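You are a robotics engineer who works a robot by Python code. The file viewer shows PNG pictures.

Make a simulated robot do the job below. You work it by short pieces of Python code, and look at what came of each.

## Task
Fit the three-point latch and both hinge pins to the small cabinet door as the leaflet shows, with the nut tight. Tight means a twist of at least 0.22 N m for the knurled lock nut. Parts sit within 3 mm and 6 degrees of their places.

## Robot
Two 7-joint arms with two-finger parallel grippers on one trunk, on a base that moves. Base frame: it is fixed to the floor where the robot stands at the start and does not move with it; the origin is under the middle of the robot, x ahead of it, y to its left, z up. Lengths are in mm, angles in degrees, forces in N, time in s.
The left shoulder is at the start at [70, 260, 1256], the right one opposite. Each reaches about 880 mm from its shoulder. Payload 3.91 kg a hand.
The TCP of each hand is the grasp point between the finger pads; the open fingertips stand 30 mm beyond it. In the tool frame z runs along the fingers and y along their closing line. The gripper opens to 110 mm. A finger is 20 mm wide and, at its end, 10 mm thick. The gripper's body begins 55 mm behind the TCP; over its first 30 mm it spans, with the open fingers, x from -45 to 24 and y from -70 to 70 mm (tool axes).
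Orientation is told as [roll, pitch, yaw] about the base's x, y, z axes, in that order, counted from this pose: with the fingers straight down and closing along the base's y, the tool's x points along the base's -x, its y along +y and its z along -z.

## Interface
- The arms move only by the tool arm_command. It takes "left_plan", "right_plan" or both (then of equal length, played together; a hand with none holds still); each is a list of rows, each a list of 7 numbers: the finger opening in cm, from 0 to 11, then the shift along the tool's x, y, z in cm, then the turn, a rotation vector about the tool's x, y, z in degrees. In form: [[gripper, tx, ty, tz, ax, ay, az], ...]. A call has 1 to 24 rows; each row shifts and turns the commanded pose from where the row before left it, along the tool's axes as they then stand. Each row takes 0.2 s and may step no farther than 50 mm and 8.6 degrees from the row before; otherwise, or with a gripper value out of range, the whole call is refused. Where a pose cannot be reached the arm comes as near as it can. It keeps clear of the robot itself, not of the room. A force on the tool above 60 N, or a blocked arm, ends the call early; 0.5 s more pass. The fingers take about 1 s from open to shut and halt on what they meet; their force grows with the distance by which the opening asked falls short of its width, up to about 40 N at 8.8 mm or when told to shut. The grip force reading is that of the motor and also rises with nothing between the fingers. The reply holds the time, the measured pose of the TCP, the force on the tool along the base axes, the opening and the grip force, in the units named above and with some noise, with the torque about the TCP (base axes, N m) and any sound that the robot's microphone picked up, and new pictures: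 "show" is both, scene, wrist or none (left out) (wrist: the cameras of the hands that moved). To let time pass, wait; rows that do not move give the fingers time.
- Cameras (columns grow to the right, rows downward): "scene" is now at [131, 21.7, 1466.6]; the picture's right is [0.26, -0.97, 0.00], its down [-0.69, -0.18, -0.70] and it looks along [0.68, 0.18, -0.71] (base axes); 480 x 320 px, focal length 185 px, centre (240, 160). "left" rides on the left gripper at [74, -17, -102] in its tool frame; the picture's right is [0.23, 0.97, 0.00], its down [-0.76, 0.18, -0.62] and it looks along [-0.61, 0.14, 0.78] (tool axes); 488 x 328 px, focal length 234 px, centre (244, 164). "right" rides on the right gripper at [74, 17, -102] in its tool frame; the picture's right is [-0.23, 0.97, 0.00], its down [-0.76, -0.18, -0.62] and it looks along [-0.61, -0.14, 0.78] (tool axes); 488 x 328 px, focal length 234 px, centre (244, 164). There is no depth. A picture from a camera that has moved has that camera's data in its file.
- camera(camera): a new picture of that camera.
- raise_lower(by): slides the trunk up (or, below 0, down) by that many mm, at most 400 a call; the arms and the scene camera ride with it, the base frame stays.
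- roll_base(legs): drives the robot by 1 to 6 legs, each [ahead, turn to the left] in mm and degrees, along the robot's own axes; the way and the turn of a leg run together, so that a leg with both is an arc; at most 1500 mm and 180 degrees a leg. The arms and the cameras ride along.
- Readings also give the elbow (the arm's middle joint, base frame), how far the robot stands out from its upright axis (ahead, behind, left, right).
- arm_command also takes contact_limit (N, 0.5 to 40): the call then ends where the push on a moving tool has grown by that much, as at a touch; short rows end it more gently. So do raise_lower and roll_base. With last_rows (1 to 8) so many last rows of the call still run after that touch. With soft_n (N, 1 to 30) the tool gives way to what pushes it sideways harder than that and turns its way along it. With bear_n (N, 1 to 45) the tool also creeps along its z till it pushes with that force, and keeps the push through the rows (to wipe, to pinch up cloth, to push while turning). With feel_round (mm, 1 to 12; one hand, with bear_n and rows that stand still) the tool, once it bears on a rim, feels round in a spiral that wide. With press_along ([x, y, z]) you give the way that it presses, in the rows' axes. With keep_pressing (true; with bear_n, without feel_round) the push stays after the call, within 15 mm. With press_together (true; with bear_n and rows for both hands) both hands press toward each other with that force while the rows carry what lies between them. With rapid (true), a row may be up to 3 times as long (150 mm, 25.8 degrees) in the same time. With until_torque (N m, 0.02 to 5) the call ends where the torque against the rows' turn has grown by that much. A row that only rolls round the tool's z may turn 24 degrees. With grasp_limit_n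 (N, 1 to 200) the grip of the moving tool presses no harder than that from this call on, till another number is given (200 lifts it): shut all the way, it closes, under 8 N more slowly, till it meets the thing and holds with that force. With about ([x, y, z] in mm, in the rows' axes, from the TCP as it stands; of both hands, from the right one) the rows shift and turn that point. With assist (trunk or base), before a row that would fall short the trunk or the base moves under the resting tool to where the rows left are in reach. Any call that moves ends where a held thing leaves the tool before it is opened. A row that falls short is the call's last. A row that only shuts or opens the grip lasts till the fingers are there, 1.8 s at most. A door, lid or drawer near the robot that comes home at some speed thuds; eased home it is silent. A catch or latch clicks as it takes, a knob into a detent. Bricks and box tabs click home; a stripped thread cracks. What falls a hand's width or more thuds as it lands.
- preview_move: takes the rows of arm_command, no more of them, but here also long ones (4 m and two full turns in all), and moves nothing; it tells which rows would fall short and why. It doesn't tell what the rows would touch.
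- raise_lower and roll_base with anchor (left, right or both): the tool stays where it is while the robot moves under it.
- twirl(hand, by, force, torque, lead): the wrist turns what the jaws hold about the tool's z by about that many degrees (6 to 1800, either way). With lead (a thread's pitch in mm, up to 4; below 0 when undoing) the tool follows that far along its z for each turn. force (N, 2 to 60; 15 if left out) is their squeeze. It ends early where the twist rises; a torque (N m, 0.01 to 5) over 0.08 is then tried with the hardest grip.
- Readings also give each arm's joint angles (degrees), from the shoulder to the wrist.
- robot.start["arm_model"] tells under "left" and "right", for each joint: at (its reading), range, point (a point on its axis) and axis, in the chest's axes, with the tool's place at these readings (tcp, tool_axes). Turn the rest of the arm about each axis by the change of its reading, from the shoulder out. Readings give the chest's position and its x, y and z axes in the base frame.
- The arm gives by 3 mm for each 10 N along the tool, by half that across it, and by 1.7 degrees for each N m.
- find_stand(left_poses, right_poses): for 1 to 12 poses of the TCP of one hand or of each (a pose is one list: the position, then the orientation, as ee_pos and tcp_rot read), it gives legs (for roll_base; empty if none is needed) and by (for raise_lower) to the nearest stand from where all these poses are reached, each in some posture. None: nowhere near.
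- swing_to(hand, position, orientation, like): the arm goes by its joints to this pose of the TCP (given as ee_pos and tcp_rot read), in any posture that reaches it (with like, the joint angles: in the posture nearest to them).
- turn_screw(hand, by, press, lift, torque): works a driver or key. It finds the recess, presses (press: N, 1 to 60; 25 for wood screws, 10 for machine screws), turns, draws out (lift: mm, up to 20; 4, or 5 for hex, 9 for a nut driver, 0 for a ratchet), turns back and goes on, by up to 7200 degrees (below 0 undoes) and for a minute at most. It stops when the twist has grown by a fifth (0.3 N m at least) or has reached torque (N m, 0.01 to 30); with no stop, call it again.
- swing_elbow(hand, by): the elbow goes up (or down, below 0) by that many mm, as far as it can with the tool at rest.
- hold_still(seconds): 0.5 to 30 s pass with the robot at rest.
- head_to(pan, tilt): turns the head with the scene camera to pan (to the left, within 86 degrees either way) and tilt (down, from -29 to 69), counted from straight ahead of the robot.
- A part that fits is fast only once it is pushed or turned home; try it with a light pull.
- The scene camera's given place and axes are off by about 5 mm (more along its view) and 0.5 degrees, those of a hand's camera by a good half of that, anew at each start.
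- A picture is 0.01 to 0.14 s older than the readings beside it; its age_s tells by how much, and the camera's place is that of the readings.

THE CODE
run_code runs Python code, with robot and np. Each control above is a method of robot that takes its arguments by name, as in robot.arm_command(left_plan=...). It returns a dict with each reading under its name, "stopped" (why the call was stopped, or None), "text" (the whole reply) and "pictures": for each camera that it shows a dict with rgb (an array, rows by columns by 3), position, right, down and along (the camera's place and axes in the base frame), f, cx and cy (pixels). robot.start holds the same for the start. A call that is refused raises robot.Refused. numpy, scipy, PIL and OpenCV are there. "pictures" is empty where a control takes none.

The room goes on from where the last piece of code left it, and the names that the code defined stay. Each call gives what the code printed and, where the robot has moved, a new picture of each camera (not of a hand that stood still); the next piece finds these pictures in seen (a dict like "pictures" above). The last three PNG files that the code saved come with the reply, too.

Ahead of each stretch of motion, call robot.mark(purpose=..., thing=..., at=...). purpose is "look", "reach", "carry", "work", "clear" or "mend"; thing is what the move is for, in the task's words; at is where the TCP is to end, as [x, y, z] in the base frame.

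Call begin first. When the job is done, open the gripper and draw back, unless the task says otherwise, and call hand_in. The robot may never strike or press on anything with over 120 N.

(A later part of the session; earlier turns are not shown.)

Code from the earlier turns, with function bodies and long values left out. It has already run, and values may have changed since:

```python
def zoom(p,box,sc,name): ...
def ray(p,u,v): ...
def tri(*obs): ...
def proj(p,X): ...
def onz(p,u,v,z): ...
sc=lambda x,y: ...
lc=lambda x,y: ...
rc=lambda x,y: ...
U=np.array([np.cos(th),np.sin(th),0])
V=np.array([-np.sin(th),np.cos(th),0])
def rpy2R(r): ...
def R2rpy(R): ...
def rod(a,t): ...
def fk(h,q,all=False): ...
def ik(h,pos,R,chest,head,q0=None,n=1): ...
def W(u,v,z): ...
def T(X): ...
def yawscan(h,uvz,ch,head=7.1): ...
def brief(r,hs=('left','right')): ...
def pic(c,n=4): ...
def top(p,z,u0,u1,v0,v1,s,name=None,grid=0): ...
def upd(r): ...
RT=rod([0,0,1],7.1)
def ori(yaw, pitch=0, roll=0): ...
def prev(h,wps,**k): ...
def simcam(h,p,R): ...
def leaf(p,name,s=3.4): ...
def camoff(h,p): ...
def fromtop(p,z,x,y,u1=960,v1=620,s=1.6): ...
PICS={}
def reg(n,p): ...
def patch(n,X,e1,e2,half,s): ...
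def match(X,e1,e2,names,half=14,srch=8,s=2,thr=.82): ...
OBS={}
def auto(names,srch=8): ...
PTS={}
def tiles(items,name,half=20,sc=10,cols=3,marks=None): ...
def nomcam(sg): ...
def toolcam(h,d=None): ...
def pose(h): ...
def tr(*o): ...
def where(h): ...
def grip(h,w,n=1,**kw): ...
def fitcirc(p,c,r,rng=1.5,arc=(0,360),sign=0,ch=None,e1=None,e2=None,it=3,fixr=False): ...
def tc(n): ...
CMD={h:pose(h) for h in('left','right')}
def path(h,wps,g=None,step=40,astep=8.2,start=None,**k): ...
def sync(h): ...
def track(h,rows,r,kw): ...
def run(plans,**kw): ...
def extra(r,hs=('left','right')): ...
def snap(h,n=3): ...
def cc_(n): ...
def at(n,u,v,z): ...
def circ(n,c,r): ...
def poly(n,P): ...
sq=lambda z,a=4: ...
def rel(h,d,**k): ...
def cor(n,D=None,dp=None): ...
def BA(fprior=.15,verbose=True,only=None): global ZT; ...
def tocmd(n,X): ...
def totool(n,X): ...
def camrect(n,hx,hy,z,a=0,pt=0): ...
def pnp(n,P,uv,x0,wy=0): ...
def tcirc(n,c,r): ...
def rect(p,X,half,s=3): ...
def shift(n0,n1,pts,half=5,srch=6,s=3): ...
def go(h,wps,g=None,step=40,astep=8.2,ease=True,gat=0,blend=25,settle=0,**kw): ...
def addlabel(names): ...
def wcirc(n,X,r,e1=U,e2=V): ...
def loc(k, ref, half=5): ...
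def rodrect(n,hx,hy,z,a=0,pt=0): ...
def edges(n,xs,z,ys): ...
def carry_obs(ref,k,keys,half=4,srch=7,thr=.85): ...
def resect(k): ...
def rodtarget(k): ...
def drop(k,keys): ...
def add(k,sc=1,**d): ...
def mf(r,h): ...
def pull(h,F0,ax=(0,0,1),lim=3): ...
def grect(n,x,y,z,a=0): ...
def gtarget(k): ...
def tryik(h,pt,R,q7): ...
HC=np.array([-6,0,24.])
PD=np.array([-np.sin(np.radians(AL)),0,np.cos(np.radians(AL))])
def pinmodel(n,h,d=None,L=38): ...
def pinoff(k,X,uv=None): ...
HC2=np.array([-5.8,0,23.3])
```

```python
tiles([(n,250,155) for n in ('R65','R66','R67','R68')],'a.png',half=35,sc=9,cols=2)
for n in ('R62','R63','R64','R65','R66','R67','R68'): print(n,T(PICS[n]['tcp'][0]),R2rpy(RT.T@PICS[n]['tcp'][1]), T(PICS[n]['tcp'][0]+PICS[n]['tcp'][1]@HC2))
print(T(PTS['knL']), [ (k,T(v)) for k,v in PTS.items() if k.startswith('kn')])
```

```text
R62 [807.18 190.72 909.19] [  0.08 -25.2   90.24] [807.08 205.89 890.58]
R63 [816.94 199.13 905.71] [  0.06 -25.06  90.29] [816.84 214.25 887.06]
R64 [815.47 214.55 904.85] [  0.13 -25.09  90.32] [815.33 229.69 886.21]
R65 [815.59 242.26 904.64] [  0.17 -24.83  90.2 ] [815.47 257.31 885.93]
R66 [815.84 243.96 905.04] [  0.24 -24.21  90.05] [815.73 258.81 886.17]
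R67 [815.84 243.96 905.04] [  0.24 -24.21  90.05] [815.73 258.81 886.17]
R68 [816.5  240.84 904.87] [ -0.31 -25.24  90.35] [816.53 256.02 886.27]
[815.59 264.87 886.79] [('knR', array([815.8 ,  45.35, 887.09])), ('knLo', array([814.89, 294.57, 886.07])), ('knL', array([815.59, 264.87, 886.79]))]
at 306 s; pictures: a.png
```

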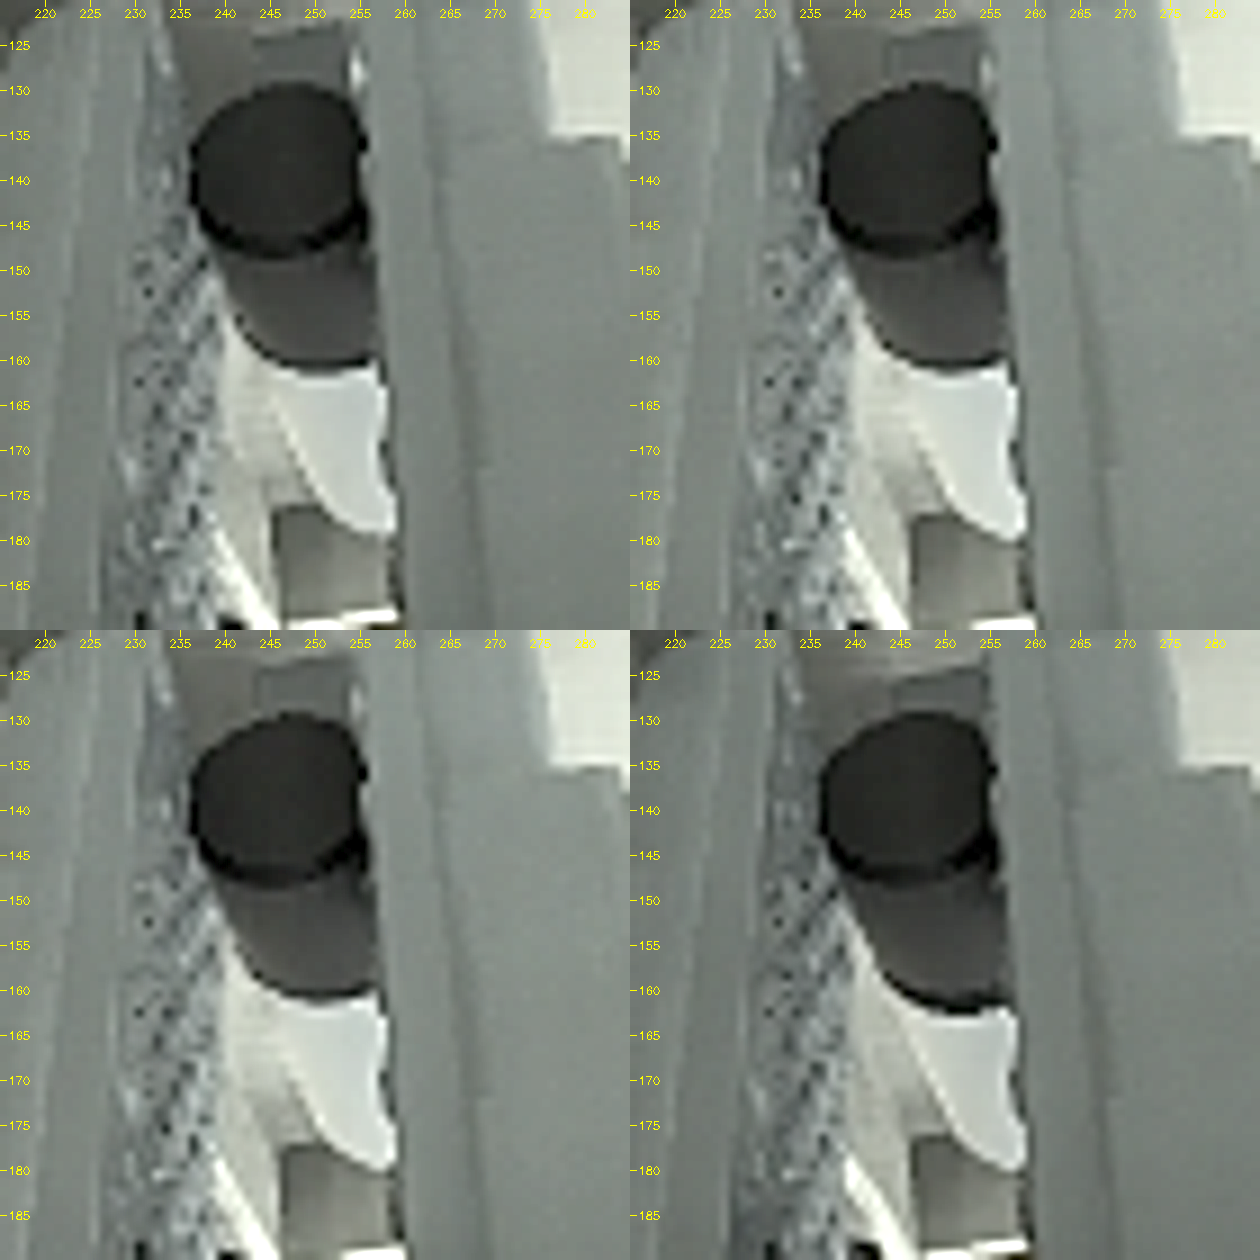

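```python
tiles([(n,249,152) for n in ('R63','R64','R65','R67','R68','R62')],'a.png',half=20,sc=11,cols=3)
for n in ('R62','R63','R64','R65','R66','R67','R68'):
    g=PICS[n]['rgb'].astype(float).mean(2)
    print(n,g[156:167,250:253].mean(1).round(0), g[126:132,246:249].mean(1).round(0))
print(list(PICS))
```

```text
R62 [ 30.  31.  29.  20.  99. 113. 108.  98.  94.  89.  79.] [107. 109. 119.  15.  11.  16.]
R63 [ 30.  30.  29.  20. 100. 114.  91.  88.  82.  68.  64.] [ 98.  97. 107.  16.  12.  16.]
R64 [29. 29. 29. 21. 79. 98. 93. 75. 75. 61. 57.] [ 96.  96. 107.  12.  11.  15.]
R65 [ 29.  29.  29.  31.  16.  51. 114. 101. 102. 101. 101.] [39. 38. 42. 19. 14. 16.]
R66 [ 28.  28.  28.  29.  14.  58. 109.  98.  99.  99.  99.] [37. 37. 41. 14. 13. 14.]
R67 [ 30.  30.  30.  31.  15.  60. 115. 104. 104. 103. 104.] [40. 40. 44. 15. 14. 16.]
R68 [ 29.  29.  30.  31.  22.   9.   9. 127. 105. 105. 105.] [38. 39. 45. 10. 15. 15.]
['S0', 'S1', 'S2', 'R0', 'R1', 'R2', 'R3', 'R4', 'R5', 'L0', 'L1', 'R6', 'R7', 'R8', 'R9', 'R10', 'R11', 'R12', 'R13', 'L2', 'L3', 'L4', 'L5', 'L6', 'L7', 'L8', 'L9', 'L10', 'R14', 'R15', 'R16', 'R17', 'R18', 'R19', 'R20', 'R21', 'R22', 'R23', 'R24', 'L11', 'R25', 'L12', 'R26', 'L13', 'R27', 'L14', 'R28', 'L15', 'R29', 'L16', 'L17', 'L18', 'L19', 'L20', 'L21', 'L22', 'L23', 'L24', 'L25', 'L26', 'L27', 'R30', 'L28', 'R31', 'L29', 'R32', 'L30', 'R33', 'L31', 'R34', 'R35', 'R36', 'R37', 'R38', 'R39', 'R40', 'R41', 'R42', 'R43', 'R44', 'R45', 'R46', 'R47', 'R48', 'R49', 'R50', 'R51', 'R52', 'R53', 'R54', 'R55', 'R56', 'R57', 'R58', 'R59', 'R60', 'R61', 'R62', 'L32', 'R63', 'R64', 'R65', 'R66', 'R67', 'R68']
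at 306 s; pictures: a.png
```

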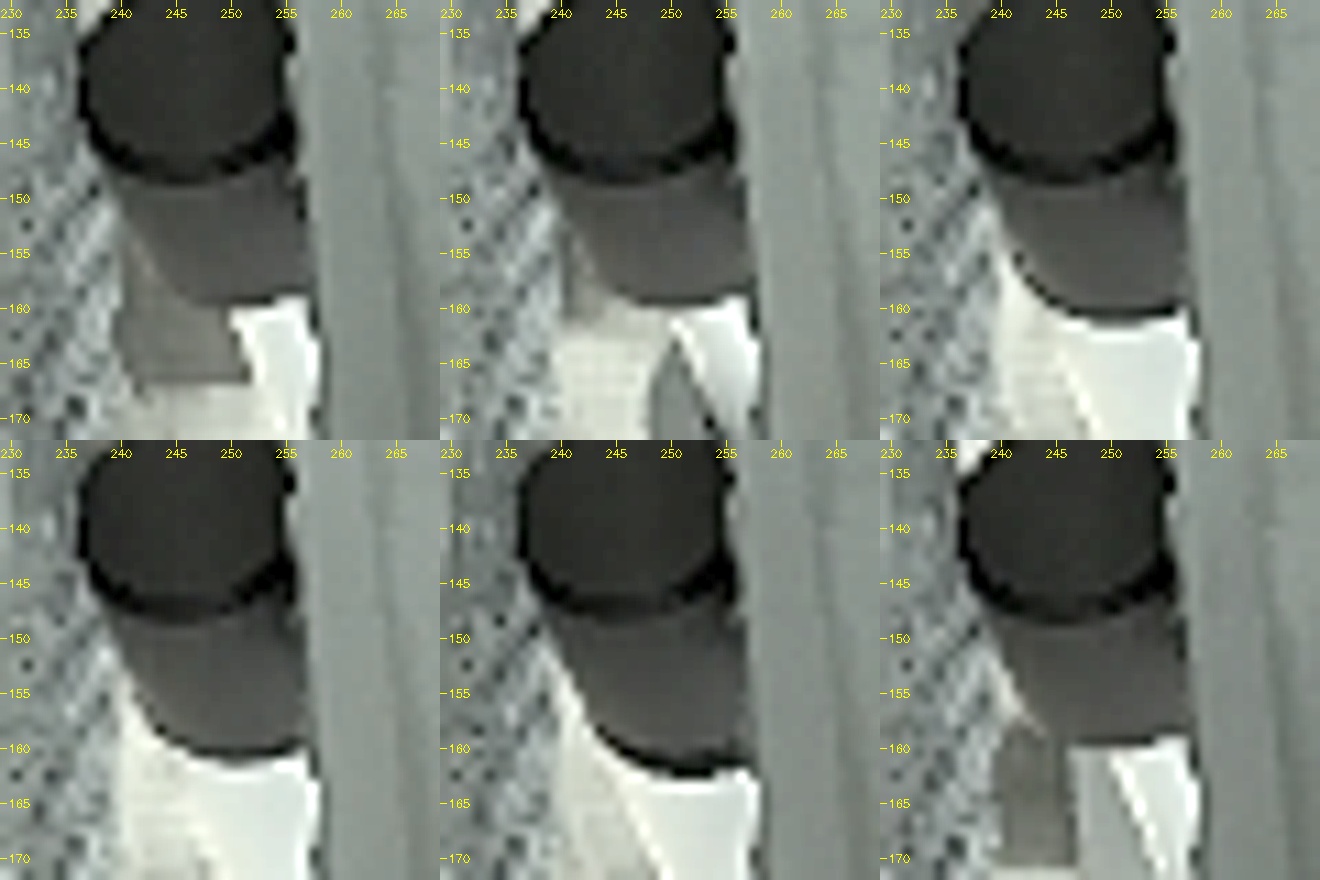

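```python
print(OBS['knL'],OBS['knR'],OBS.get('knLo'))
c=[]
for key in ('knL','knR'):
  for n in PICS:
    if n[0]=='S':continue
    C=cor(n);q=proj(C,PTS[key]);d=PTS[key]-C['position']
    if 10<q[0]<478 and 10<q[1]<215 and d@C['along']>0: c.append((round(float(d@C['along'])),key,n,q.round(0),T(d).round(0)))
for x in sorted(c,key=lambda a:a[0])[:30]:print(x)
```

```text
[('R62', 252.8, 179.3), ('L18', 93.3, 145.8), ('L19', 67.3, 150.3)] [('R4', 284.0, 105.33333333333333), ('R8', 440.5, 157.6), ('R18', 440.8, 141.8), ('R21', 448.8, 167.9)] [('L10', 416.1666666666667, 93.0), ('L1', 56.75, 29.25), ('L15', np.float32(417.82608), np.float32(92.971954))]
(150, 'knL', 'R66', array([251., 150.]), array([ 15., 128., -77.]))
(150, 'knL', 'R67', array([251., 150.]), array([ 15., 128., -77.]))
(151, 'knL', 'R65', array([251., 152.]), array([ 15., 131., -75.]))
(152, 'knL', 'R68', array([253., 152.]), array([ 15., 132., -75.]))
(165, 'knL', 'L20', array([ 53., 162.]), array([ 107.,  130., -130.]))
(176, 'knL', 'R64', array([257., 169.]), array([ 15., 159., -75.]))
(178, 'knL', 'L19', array([ 67., 150.]), array([ 107.,  132., -145.]))
(180, 'knL', 'L11', array([453., 100.]), array([ -38., -174., -170.]))
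(180, 'knL', 'L12', array([453., 100.]), array([ -39., -174., -170.]))
(180, 'knL', 'L13', array([453., 101.]), array([ -39., -174., -169.]))
(180, 'knL', 'L14', array([453., 101.]), array([ -39., -174., -169.]))
(180, 'knL', 'L15', array([453., 100.]), array([ -39., -174., -169.]))
(180, 'knL', 'L16', array([453., 101.]), array([ -39., -174., -169.]))
(181, 'knL', 'L10', array([451., 100.]), array([ -39., -174., -170.]))
(182, 'knL', 'L18', array([ 93., 146.]), array([  89.,  127., -151.]))
(189, 'knR', 'R10', array([459., 207.]), array([ 134., -180., -127.]))
(190, 'knL', 'R63', array([262., 175.]), array([ 14., 174., -76.]))
(191, 'knR', 'R17', array([457., 206.]), array([ 136., -180., -128.]))
(192, 'knR', 'R9', array([456., 205.]), array([ 135., -181., -130.]))
(195, 'knR', 'R15', array([448., 179.]), array([ 136., -166., -145.]))
(199, 'knR', 'R8', array([440., 158.]), array([ 135., -155., -159.]))
(200, 'knL', 'R62', array([253., 179.]), array([ 23., 183., -78.]))
(200, 'knR', 'R16', array([447., 196.]), array([ 136., -181., -139.]))
(200, 'knR', 'R21', array([449., 168.]), array([ 140., -165., -155.]))
(201, 'knR', 'R12', array([442., 146.]), array([ 138., -148., -168.]))
(202, 'knR', 'R18', array([441., 142.]), array([ 139., -148., -171.]))
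(208, 'knR', 'R25', array([439., 188.]), array([ 135., -182., -149.]))
(209, 'knR', 'R24', array([440., 185.]), array([ 137., -180., -152.]))
(210, 'knR', 'R23', array([437., 185.]), array([ 134., -182., -152.]))
(211, 'knR', 'R22', array([433., 185.]), array([ 132., -182., -153.]))
at 306 s; pictures: none, as the robot has not moved
```

```python
Z=np.array([0,0,1.])
its=[]
for n,key in (('L20','knL'),('L19','knL'),('R62','knL')):
    q=proj(cor(n),PTS[key]);its.append((n,q[0],q[1]))
for n,key in (('L20','knL'),('L19','knL'),('R62','knL')):
    q=proj(cor(n),PTS[key]);its.append((n,q[0],q[1],[wcirc(n,PTS[key],7,U,Z),wcirc(n,PTS[key]+V*30,7,U,Z)]))
tiles(its,'a.png',half=28,sc=8,cols=3)
zoom(PICS['S1'],(0,0,480,320),2,'b.png')
```

```text
at 306 s; pictures: a.png, b.png
```

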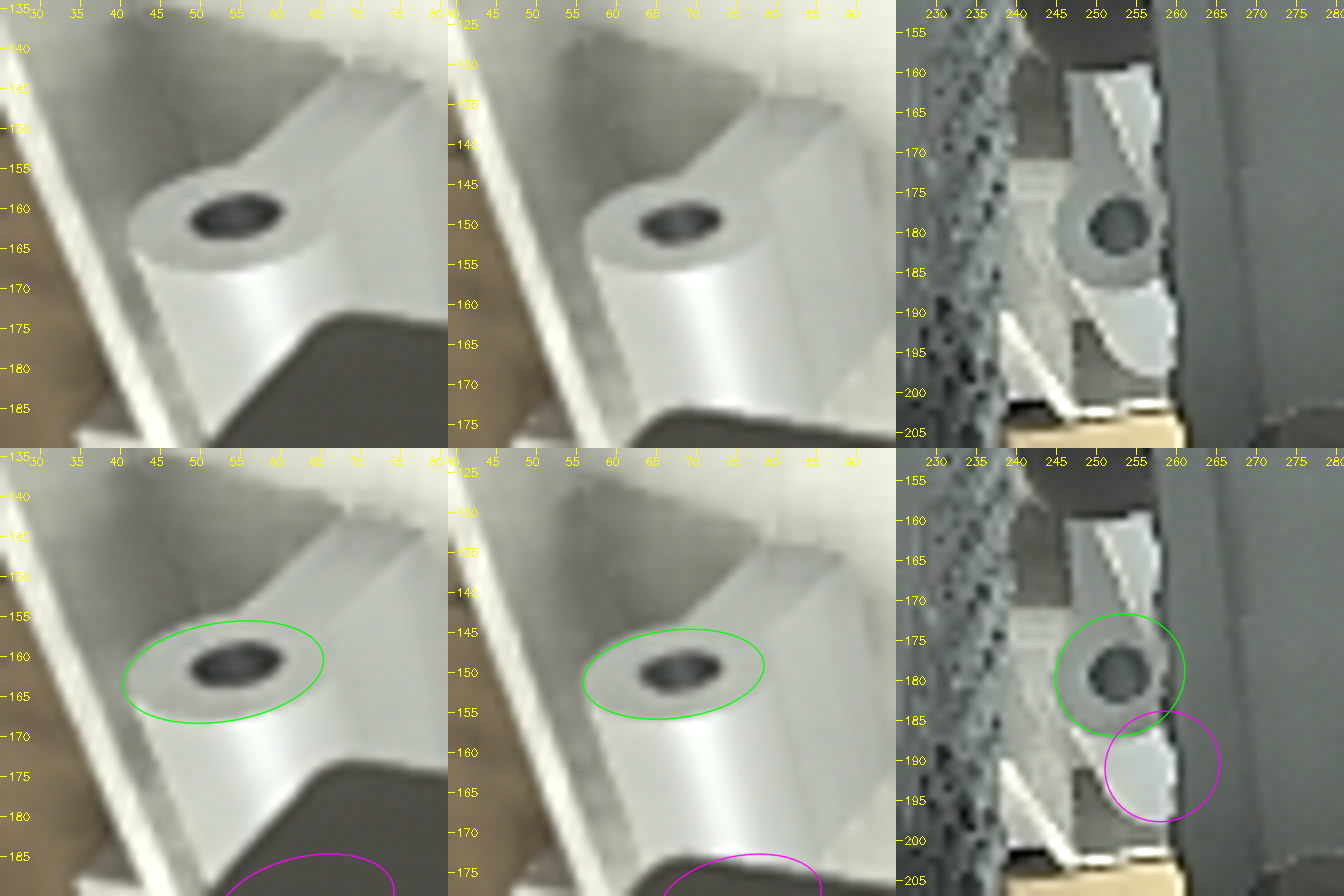

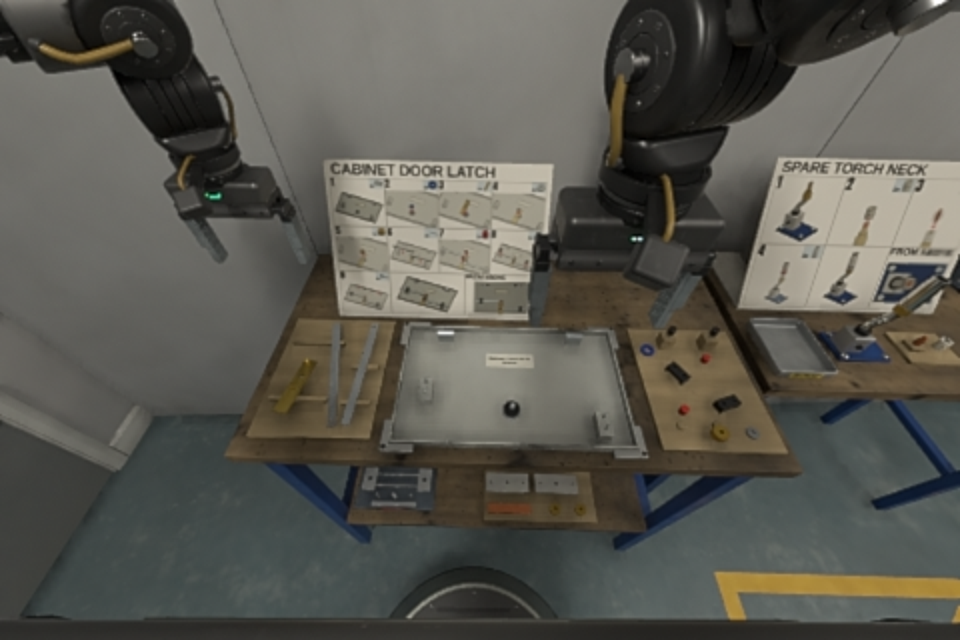

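```python
c=[]
for key in ('hp1','hp2'):
  for n in PICS:
    if n[0]=='S':continue
    C=cor(n);X=PTS[key]-[0,0,14];q=proj(C,X);d=X-C['position']
    if 10<q[0]<478 and 10<q[1]<225 and d@C['along']>0: c.append((round(float(d@C['along'])),key,n,q.round(0),T(d).round(0),round(np.degrees(np.arctan2(-d[2],np.hypot(*d[:2]))))))
c=sorted(c,key=lambda a:a[5])
for x in c[:14]:print(x)
tiles([(x[2],*x[3]) for x in c[:8]],'a.png',half=22,sc=8,cols=4)
k=snap('left');zoom(PICS[k],(0,0,488,328),2,'b.png')
```

```text
(173, 'hp1', 'R53', array([ 65., 206.]), array([ 118.,  147., -115.]), 31)
(416, 'hp1', 'L0', array([ 11., 168.]), array([ 307., -384., -320.]), 33)
(622, 'hp1', 'R0', array([310., 220.]), array([ 534.,  -12., -394.]), 36)
(369, 'hp1', 'R4', array([238., 221.]), array([  77., -291., -232.]), 38)
(135, 'hp1', 'R7', array([291., 209.]), array([   2., -107.,  -90.]), 40)
(196, 'hp1', 'R58', array([162., 112.]), array([  84.,  137., -139.]), 41)
(175, 'hp1', 'R59', array([151., 128.]), array([  62.,  126., -129.]), 42)
(175, 'hp1', 'R60', array([150., 129.]), array([  61.,  127., -129.]), 42)
(522, 'hp2', 'R1', array([121., 175.]), array([ 280., -339., -393.]), 42)
(148, 'hp1', 'R6', array([282., 195.]), array([  -1., -111., -103.]), 43)
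(107, 'hp1', 'R41', array([ 85., 135.]), array([-38.,  83., -92.]), 45)
(512, 'hp1', 'R1', array([155., 169.]), array([ 280., -259., -393.]), 46)
(271, 'hp2', 'R5', array([282., 183.]), array([  -1., -191., -198.]), 46)
(213, 'hp1', 'R61', array([174., 155.]), array([  60.,  129., -171.]), 50)
  picture L33
at 306 s; pictures: a.png, b.png
```

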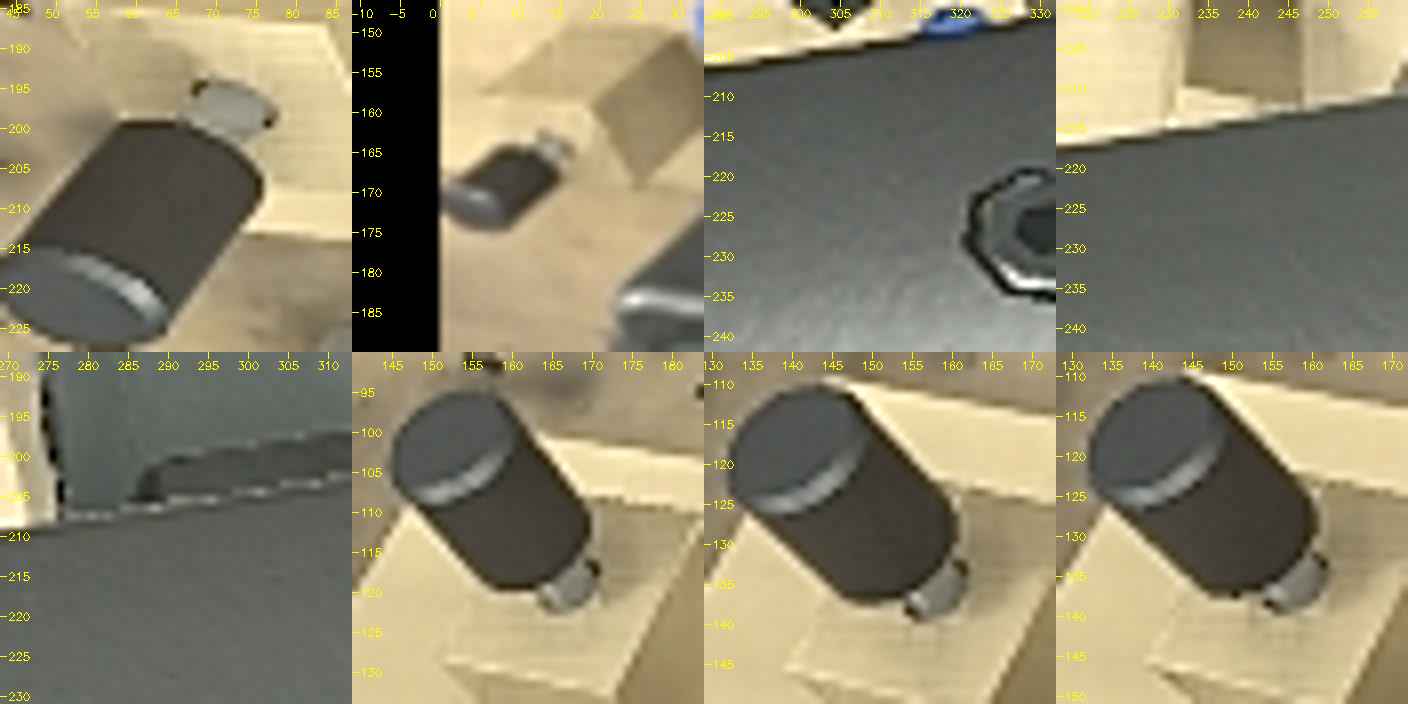

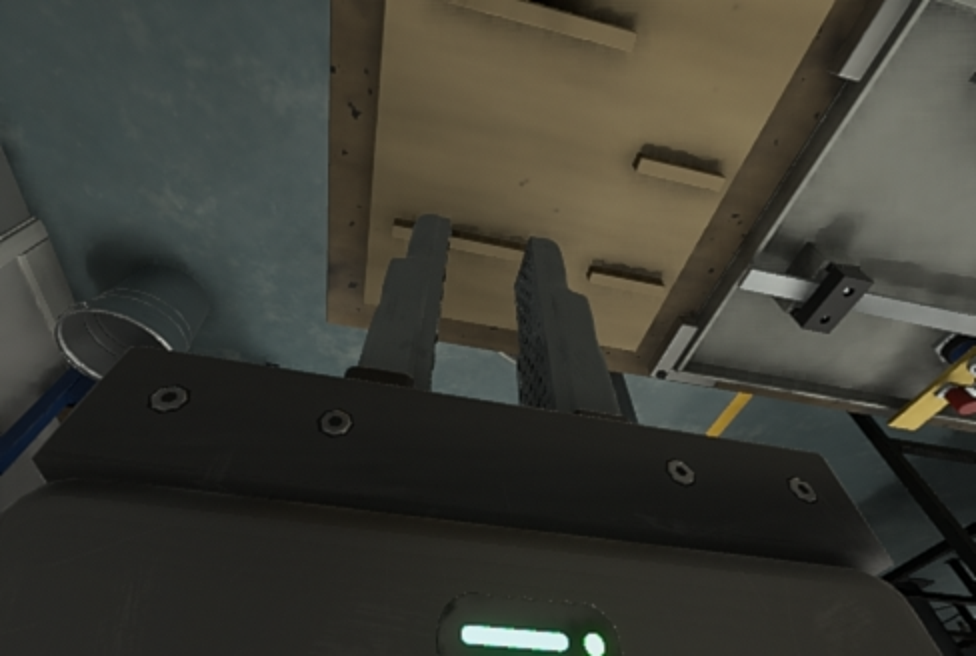

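```python
robot.mark(purpose='work',thing='hinge pin',at=(CMD['right'][0]+W(0,3,0)).tolist())
r=run({'right':[[0]*7]*10},bear_n=32,press_along=PD.tolist())
print(r['text'])
where('right'); k=snap('right')
for n in ('R65','R67','R68',k):
    g=PICS[n]['rgb'].astype(float).mean(2)
    print(n,g[156:167,250:253].mean(1).round(0), g[126:132,246:249].mean(1).round(0), T(PICS[n]['tcp'][0]+PICS[n]['tcp'][1]@HC2))
tiles([(n,250,155) for n in ('R67',k)],'a.png',half=35,sc=9,cols=2)
```

```text
right cmd [815.65 246.83 905.  ] [  0.13 -23.49  90.07] meas-cmd [-0.85  5.99  0.13] [-1.75  0.39 -0.11]
t 307.9 stopped: None
  right uvz [815.3 245.  903.1] rpy [0.2, -23.6, 97.1] F [-3.0, -32.6, 4.1] M [-0.52, 0.07, 0.23] w 12.3 g 40.2 q [ 81.   5. -97.  68. -59.   5.  64.]
   > right_mean force: [-1.39, -23.38, 3.25]
t: 307.9
left_ee_pos: [660.4, 613.3, 1025.4]
left_tcp_rot: [-0.3, 0.0, -173.1]
left_wrist_force: [0.1, -0.1, -0.4]
left_mean force: [0.11, 0.13, -0.09]
left_torque: [0.01, 0.01, 0.03]
left_grip_width: 24.0
left_grasp_force: 0.1
left_joint angles: [112.1, 41.1, -118.8, 108.8, -71.7, 11.3, -26.3]
left_elbow: [489.4, 767.6, 1355.0]
right_ee_pos: [778.8, 343.9, 903.1]
right_tcp_rot: [0.2, -23.6, 97.1]
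right_wrist_force: [-3.0, -32.6, 4.1]
right_mean force: [-1.39, -23.38, 3.25]
right_torque: [-0.52, 0.07, 0.23]
right_grip_width: 12.3
right_grasp_force: 40.2
right_joint angles: [81.1, 5.1, -96.7, 67.8, -59.0, 5.0, 64.0]
right_elbow: [688.7, 38.2, 1192.1]
right joints allow a turn about the tool's z of: [130.0, -270.0]
trunk travel left (down, up): [-765.0, 175.0]
robot x, y, heading: [210.7, 231.9, 8.6]
stands out: [636.0, 284.0, 562.0, 339.0]
chest position: [209.4, 228.5, 1254.0]
chest axes: [[0.989, 0.1476, 0.0012], [-0.1476, 0.989, 0.0044], [-0.0006, -0.0045, 1.0]]
head pan, tilt: [0.0, 50.0]
  exact right [815.65 246.83 905.  ] [  0.13 -23.49  90.07]
  picture R69
R65 [ 29.  29.  29.  31.  16.  51. 114. 101. 102. 101. 101.] [39. 38. 42. 19. 14. 16.] [815.47 257.31 885.93]
R67 [ 30.  30.  30.  31.  15.  60. 115. 104. 104. 103. 104.] [40. 40. 44. 15. 14. 16.] [815.73 258.81 886.17]
R68 [ 29.  29.  30.  31.  22.   9.   9. 127. 105. 105. 105.] [38. 39. 45. 10. 15. 15.] [816.53 256.02 886.27]
R69 [ 29.  28.  29.  13.  77. 108. 101. 102. 102. 102. 103.] [43. 23. 16. 18. 18. 18.] [815.58 261.43 885.94]
at 308 s; pictures: scene, right, left, a.png
```

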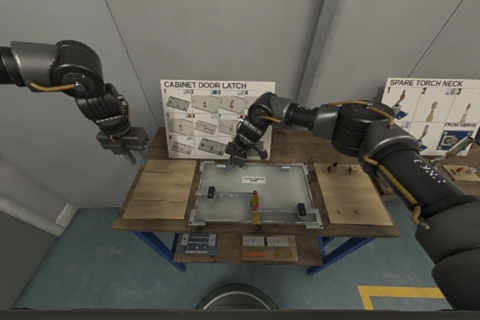

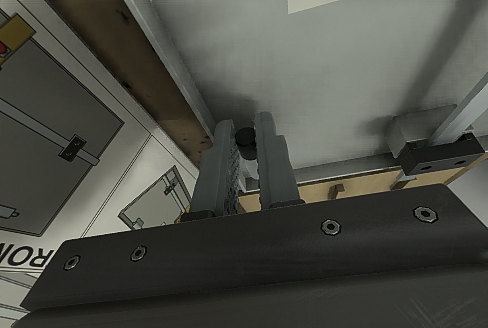

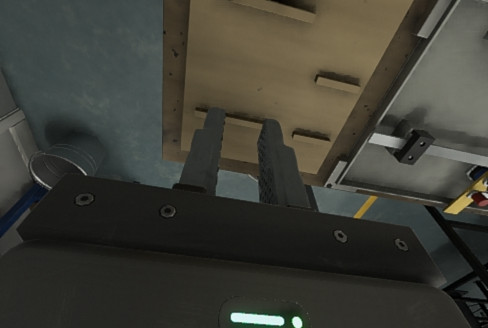

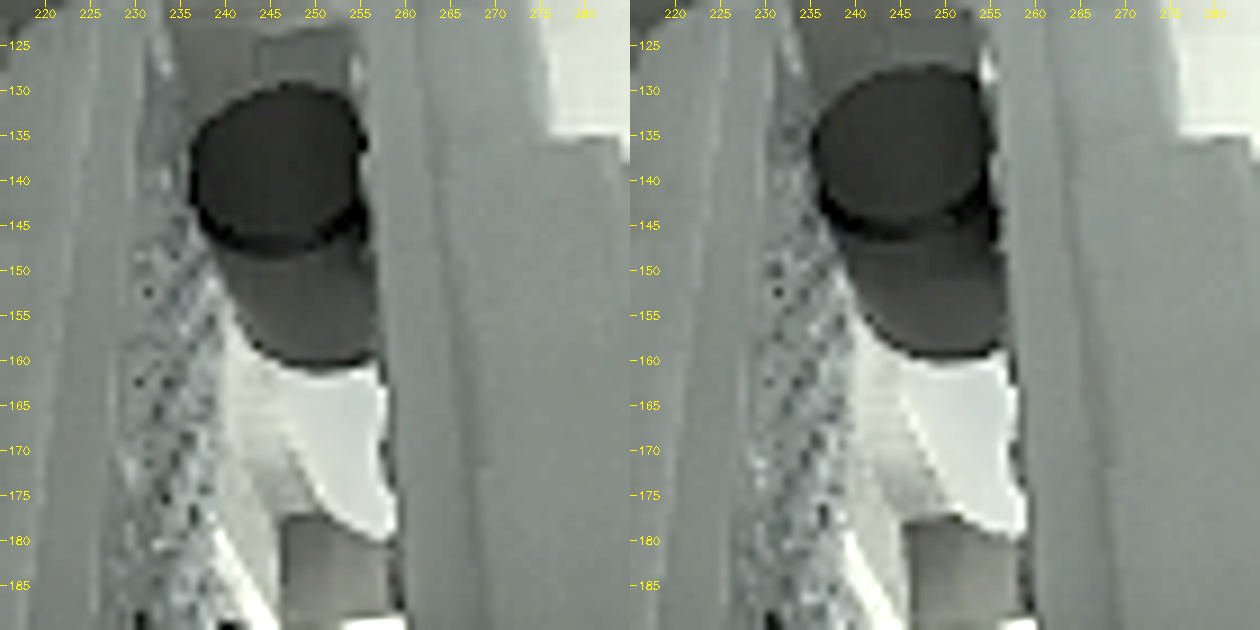

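```python
robot.mark(purpose='clear',thing='hinge pin',at=(CMD['right'][0]+W(0,-2,0)).tolist())
r=run({'right':[[0,*(-PD*.47),0,0,0]]*3+[[0]*7]*2})
where('right'); k=snap('right')
g=PICS[k]['rgb'].astype(float).mean(2)
print(k,g[156:167,250:253].mean(1).round(0), g[126:132,246:249].mean(1).round(0))
```

```text
right cmd [815.86 246.68 904.75] [  0.25 -24.48  90.18] meas-cmd [ 0.17 13.95 -0.62] [0.99 0.12 0.16]
t 309.1 stopped: None
  right uvz [815.4 244.6 902.7] rpy [0.3, -24.4, 97.2] F [-3.3, -6.9, -0.5] M [-0.23, 0.05, 0.08] w 12.3 g 40.0 q [ 81.   6. -96.  69. -58.   5.  64.]
   > right_mean force: [-2.66, -8.91, -0.73]
  exact right [815.86 246.68 904.75] [  0.25 -24.48  90.18]
  picture R70
R70 [ 27.  28.  28.  17.  50. 110.  99.  99. 100. 100. 101.] [42. 21. 15. 17. 17. 17.]
at 309 s; pictures: scene
```

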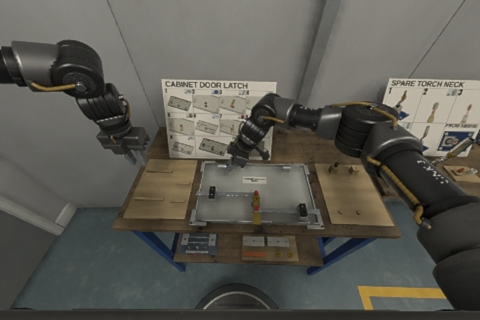

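```python
Rn=CMD['right'][1]
d=Rn.T@W(-0.6,-1.5,0)/10
r=run({'right':[[1.85,*d,0,0,0],[1.85,0,0,0,0,0,0],[1.85,0,0,0,0,0,0]]})
sync('right');where('right'); k=snap('right')
tiles([(n,250,150) for n in ('R70',k)],'a.png',half=35,sc=9,cols=2)
if np.linalg.norm(r['right_wrist_force'])<3 and r['right_grip_width']>16.5:
    robot.mark(purpose='clear',thing='hinge pin',at=(CMD['right'][0]+W(0,0,60)).tolist())
    rel('right',(0,0,60),step=15,settle=1)
    k2=snap('right');zoom(PICS[k2],(184,90,324,230),7,'b.png')
```

```text
right cmd [815.34 246.18 904.82] [  0.11 -24.65  90.2 ] meas-cmd [0.29 3.32 0.23] [ 0.57 -0.44 -0.14]
t 310.1 stopped: None
  right uvz [815.1 248.2 902.7] rpy [-0.2, -24.9, 97.4] F [0.7, -1.0, -0.6] M [0.01, -0.01, 0.0] w 18.4 g 0.0 q [ 80.   7. -96.  70. -58.   4.  64.]
   > right_mean force: [-0.99, -0.55, 0.26]
  exact right [815.54 248.5  904.98] [ -0.23 -25.05  90.24]
  picture R71
   right cmd [815.39 248.6  965.4 ] [ -0.24 -25.04  90.28] meas-cmd [-0.52  0.32  1.41] [-0.06 -0.04  0.1 ]
t 311.4 stopped: None
  right uvz [815.7 248.4 964.4] rpy [-0.2, -24.9, 97.4] F [-0.5, -0.4, -0.4] M [0.0, 0.01, -0.02] w 18.4 g 0.1 q [ 86.   8. -92.  74. -63.   6.  68.]
  picture R72
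at 311 s; pictures: scene, right, a.png, b.png
```

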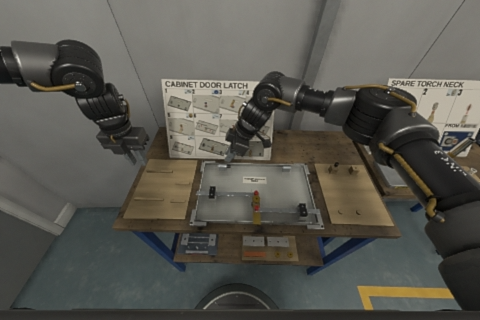

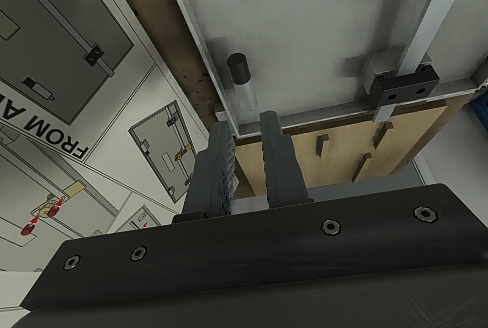

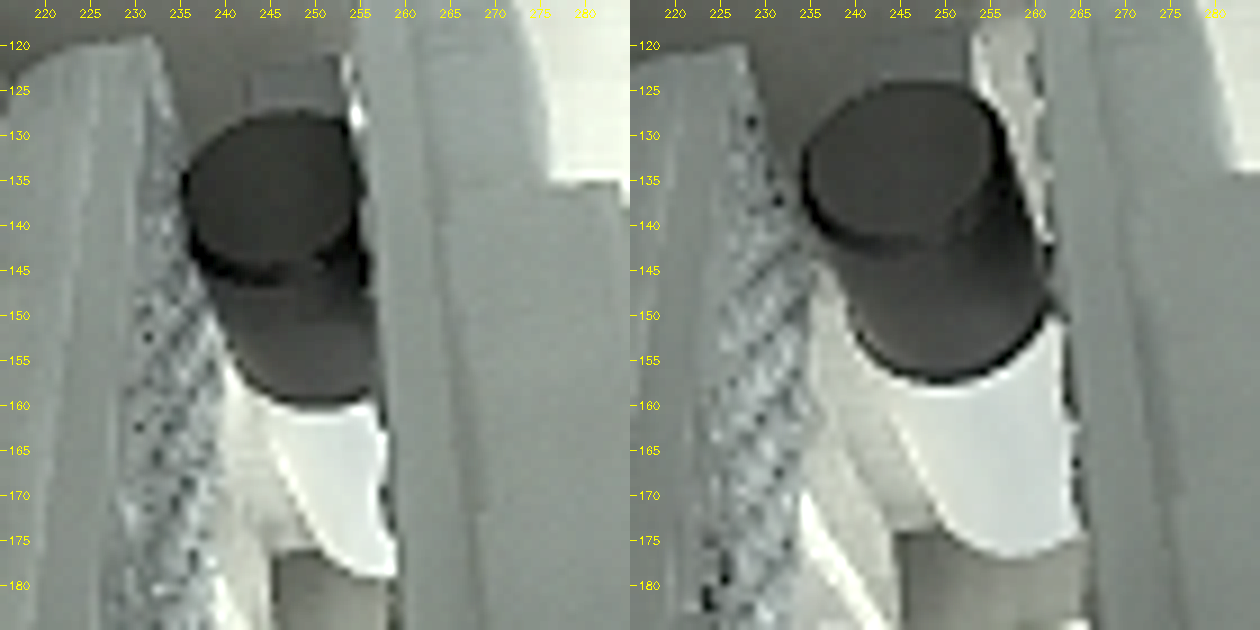

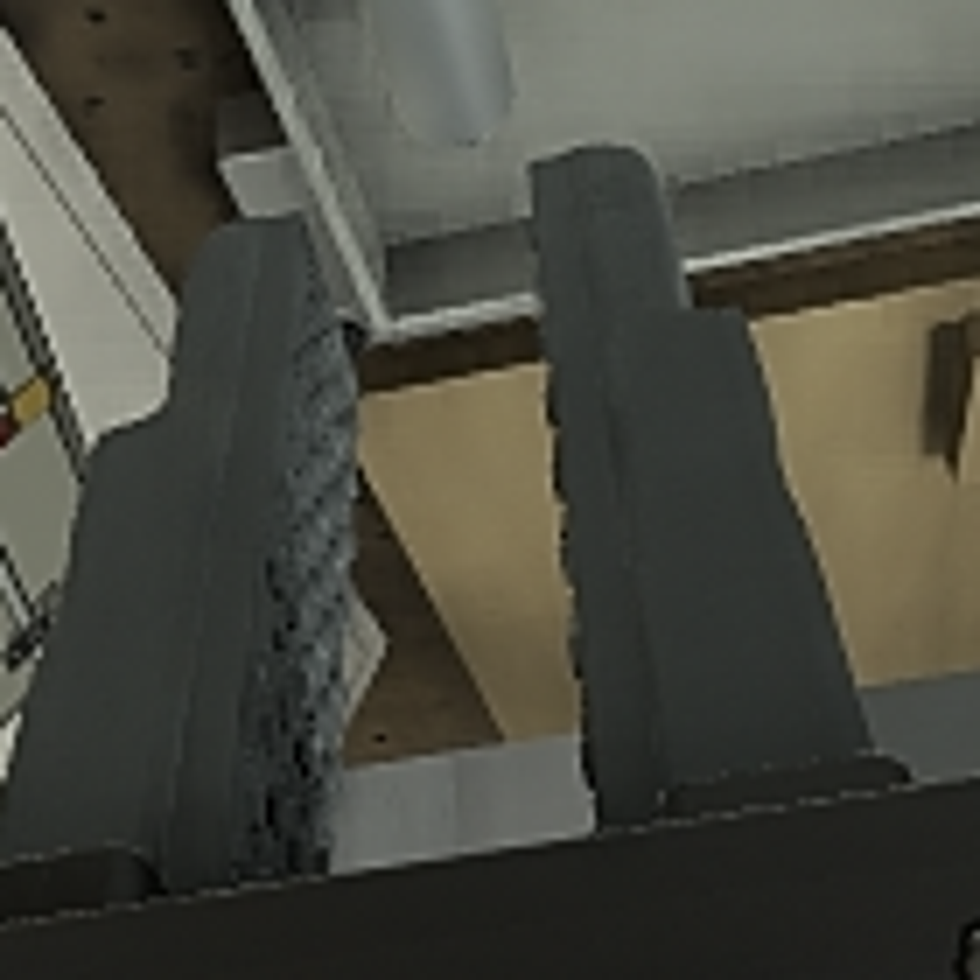

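```python
tiles([('R72',241,85),('R72',40,90)],'a.png',half=36,sc=9,cols=2)
Rp=ori(-155,-65); hc=PTS['hp1']-[0,0,8]; pg=hc-Rp@HC; pre=pg-Rp[:,2]*24; ap=pre-Rp[:,2]*22+[0,0,14]
print(T(pg),T(pre),T(ap),T(Rp[:,2]),T(Rp[:,0]))
for n in ('R57','R58','R59','R60','R61'): print(n,T(PICS[n]['tcp'][0]),T(PICS[n]['cmd'][0]),R2rpy(RT.T@PICS[n]['tcp'][1]))
```

```text
[ 797.36 -155.6   930.78] [ 777.65 -164.8   940.92] [ 759.58 -173.22  964.22] [ 0.82  0.38 -0.42] [0.38 0.18 0.91]
R57 [690.78 304.26 922.95] [690.78 304.26 922.95] [ -0.13  -0.17 179.55]
R58 [ 777.19 -244.37  941.01] [ 777.41 -244.74  940.93] [  -0.77   65.11 -155.57]
R59 [ 798.59 -235.6   929.86] [ 798.6  -235.46  930.89] [   0.51   64.93 -154.39]
R60 [ 798.71 -235.72  929.86] [ 798.6  -235.46  930.89] [   0.53   64.94 -154.38]
R61 [ 799.85 -237.77  971.85] [ 798.98 -236.15  972.58] [   0.3   65.  -154.6]
at 311 s; pictures: a.png
```

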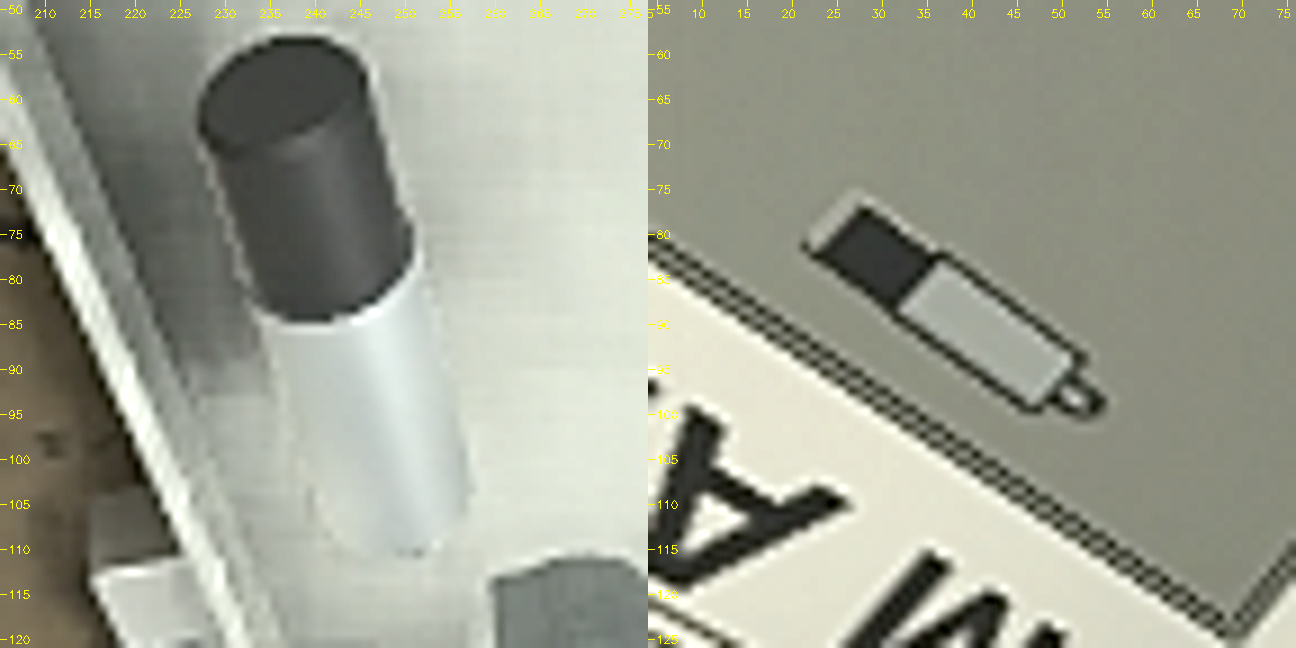

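```python
wps=[(W(790,110,995),ori(-222,-2)),(ap,Rp),(pre,Rp)]
rows=path('right',wps,g=30);t=robot.preview_move(right_plan=rows[:24])['text'];print(len(rows),t)
if 'short' not in t or 'no row' in t.lower():
    robot.mark(purpose='reach',thing='hinge pin',at=pg.tolist())
    go('right',wps,g=30,settle=2)
    k=snap('right');where('right')
    zoom(PICS[k],(0,0,488,328),2,'a.png')
    keys=[q for q in PTS if 5<proj(cor(k),PTS[q])[0]<483 and 5<proj(cor(k),PTS[q])[1]<225 and (PTS[q]-cor(k)['position'])@cor(k)['along']>0]
    print({q:proj(cor(k),PTS[q]).round(1).tolist() for q in keys})
```

```text
20 every row is in reach
   right cmd [ 776.94 -164.63  941.66] [   0.1    64.98 -154.99] meas-cmd [-2.37  0.56  2.46] [-0.15  0.   -0.26]
t 316.1 stopped: None
  right uvz [ 776.  -164.3  942.1] rpy [0.4, 65.0, -147.9] F [-0.4, -0.5, -0.1] M [-0.01, -0.01, -0.01] w 30.5 g 0.1 q [  68.   75. -114.  115.   20.  -17. -107.]
   > right_mean force: [0.27, 0.1, -0.12]
  picture R73
  exact right [ 775.28 -164.24  943.38] [   0.32   64.93 -154.97]
{'scrFR': [181.2, 107.0], 'brdFL': [216.1, 110.1], 'ring': [216.5, 160.0], 't_885_-130': [265.3, 96.2], 't_885_-110': [247.3, 94.1], 't_885_-90': [230.5, 92.1], 't_885_-70': [214.4, 90.0], 't_885_-50': [192.3, 89.6], 't_885_-10': [170.6, 84.6], 't_885_10': [157.1, 83.0], 't_885_30': [144.6, 81.4], 't_905_-150': [288.8, 83.7], 't_905_-130': [270.7, 81.8], 't_905_-110': [253.1, 80.0], 't_905_-90': [236.4, 78.4], 't_905_-70': [220.7, 76.8], 't_905_-50': [205.6, 75.4], 't_905_30': [151.9, 69.7], 't_905_50': [136.1, 70.7], 't_925_-110': [258.5, 66.8], 't_925_-90': [242.1, 65.4], 't_925_-70': [226.8, 64.2], 't_925_-50': [211.9, 63.0], 't_925_10': [171.1, 59.5], 't_945_-210': [350.4, 62.8], 't_945_-190': [336.0, 58.6], 't_945_-150': [298.1, 56.2],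 't_945_-130': [280.5, 55.1], 't_945_-110': [263.7, 54.1], 't_945_-90': [247.8, 53.0], 't_945_-70': [232.4, 52.2], 't_945_-50': [217.9, 51.2], 't_945_-30': [203.7, 50.4], 't_945_-10': [190.3, 49.6], 't_945_10': [177.7, 48.7], 't_965_-230': [379.9, 47.0], 't_965_-210': [358.8, 45.2], 't_965_-190': [339.6, 45.2], 't_965_-170': [320.5, 44.4], 't_965_-150': [301.8, 43.5], 't_965_-130': [285.0, 42.9], 't_965_-110': [266.0, 44.7], 't_965_-70': [230.2, 43.3], 't_965_-30': [209.5, 39.5], 't_965_-10': [196.4, 38.9], 't_965_30': [167.9, 40.8], 't_985_-230': [382.4, 34.0], 't_985_-210': [356.2, 36.9], 't_985_-190': [342.6, 32.7], 't_985_-170': [312.9, 35.5], 't_985_-150': [306.2, 31.8], 't_985_-130': [289.4, 31.2], 't_985_-110': [273.3, 30.7], 't_985_-50': [228.9, 29.5], 't_985_-30': [215.2, 29.0], 't_985_30': [177.7, 27.8], 't_1005_-270': [419.3, 26.0], 't_1005_-250': [405.1, 21.7], 't_1005_-230': [384.4, 21.4], 't_1005_-210': [364.0, 21.2], 't_1005_-190': [345.6, 20.7], 't_1005_-150': [310.1, 20.3], 't_1005_-130': [293.6, 20.0], 't_1005_10': [195.4, 18.6], 't_1005_30': [183.5, 18.4], 't_1025_-270': [428.7, 9.5], 't_1025_-250': [406.7, 9.6], 't_1025_-230': [386.7, 9.5], 't_1025_-210': [367.0, 9.4], 't_1025_-190': [348.6, 9.5], 't_1025_-170': [320.0, 13.1], 't_1025_-150': [313.8, 9.4], 't_1025_-130': [297.6, 9.4], 't_1025_-10': [213.0, 9.4], 't_1025_10': [200.8, 9.4], 't_740_-68': [154.6, 211.8], 't_760_-68': [164.1, 191.5], 't_780_-68': [173.1, 172.8], 't_800_-68': [180.6, 153.9], 't_860_-68': [204.5, 107.5], 'l_20_110': [83.9, 65.8], 'l_20_135': [70.1, 64.3], 'l_20_210': [33.2, 60.8], 'l_20_235': [22.9, 59.1], 'l_20_260': [12.5, 58.0], 'l_42_135': [63.1, 46.1], 'l_42_160': [49.7, 45.0], 'l_42_210': [24.8, 43.0], 'l_64_135': [54.1, 26.1], 'l_64_160': [43.1, 26.4], 'l_86_160': [34.8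, 5.5], 't_885_-30': [185.4, 86.0], 't_885_50': [132.0, 79.9], 't_925_-150': [293.5, 69.6], 't_925_-30': [197.5, 61.9], 't_925_30': [158.7, 58.5], 't_945_-170': [316.6, 57.4], 't_965_-50': [223.5, 40.0], 't_985_-10': [202.2, 28.7], 't_1005_-110': [277.8, 19.8], 't_1005_-10': [207.7, 18.7], 't_1025_-110': [281.9, 9.5], 't_1025_-90': [266.9, 9.5], 't_1025_30': [189.3, 9.0], 't_885_-190': [324.5, 103.6], 't_885_-170': [303.3, 100.9], 't_885_-150': [283.8, 98.6], 't_905_-190': [328.6, 87.7], 't_905_-170': [308.2, 85.6], 't_925_-190': [332.5, 72.7], 't_925_-170': [312.5, 71.1], 't_925_-130': [275.8, 68.0], 'knR': [89.2, 110.7], 'lblNR': [36.9, 157.6], 'lblFR': [52.1, 135.7], 'x_lbl0': [34.9, 158.2], 'x_lbl1': [50.8, 136.5], 'x_lbl2': [36.1, 140.4], 'x_lbl3': [28.0, 137.9], 'x_lbl4': [20.4, 145.1], 'x_lbl5': [17.9, 135.2], 'x_lbl6': [8.5, 132.7], 'lblFL': [7.1, 124.4], 'cap2': [334.6, 209.1], 'g2b': [230.1, 215.2], 'hp1': [248.3, 117.6], 'hp2': [377.8, 138.0], 'hb1FL': [244.7, 122.1], 'hb2FL': [351.0, 138.8], 'hb2NR': [385.1, 176.6], 'hb1FR': [272.4, 126.7], 'hb1NR': [263.8, 152.5], 'hb1NL': [235.3, 147.4], 'hb2NL': [345.1, 168.9], 'hb2FR': [388.9, 145.6]}
at 316 s; pictures: scene, right, a.png
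```

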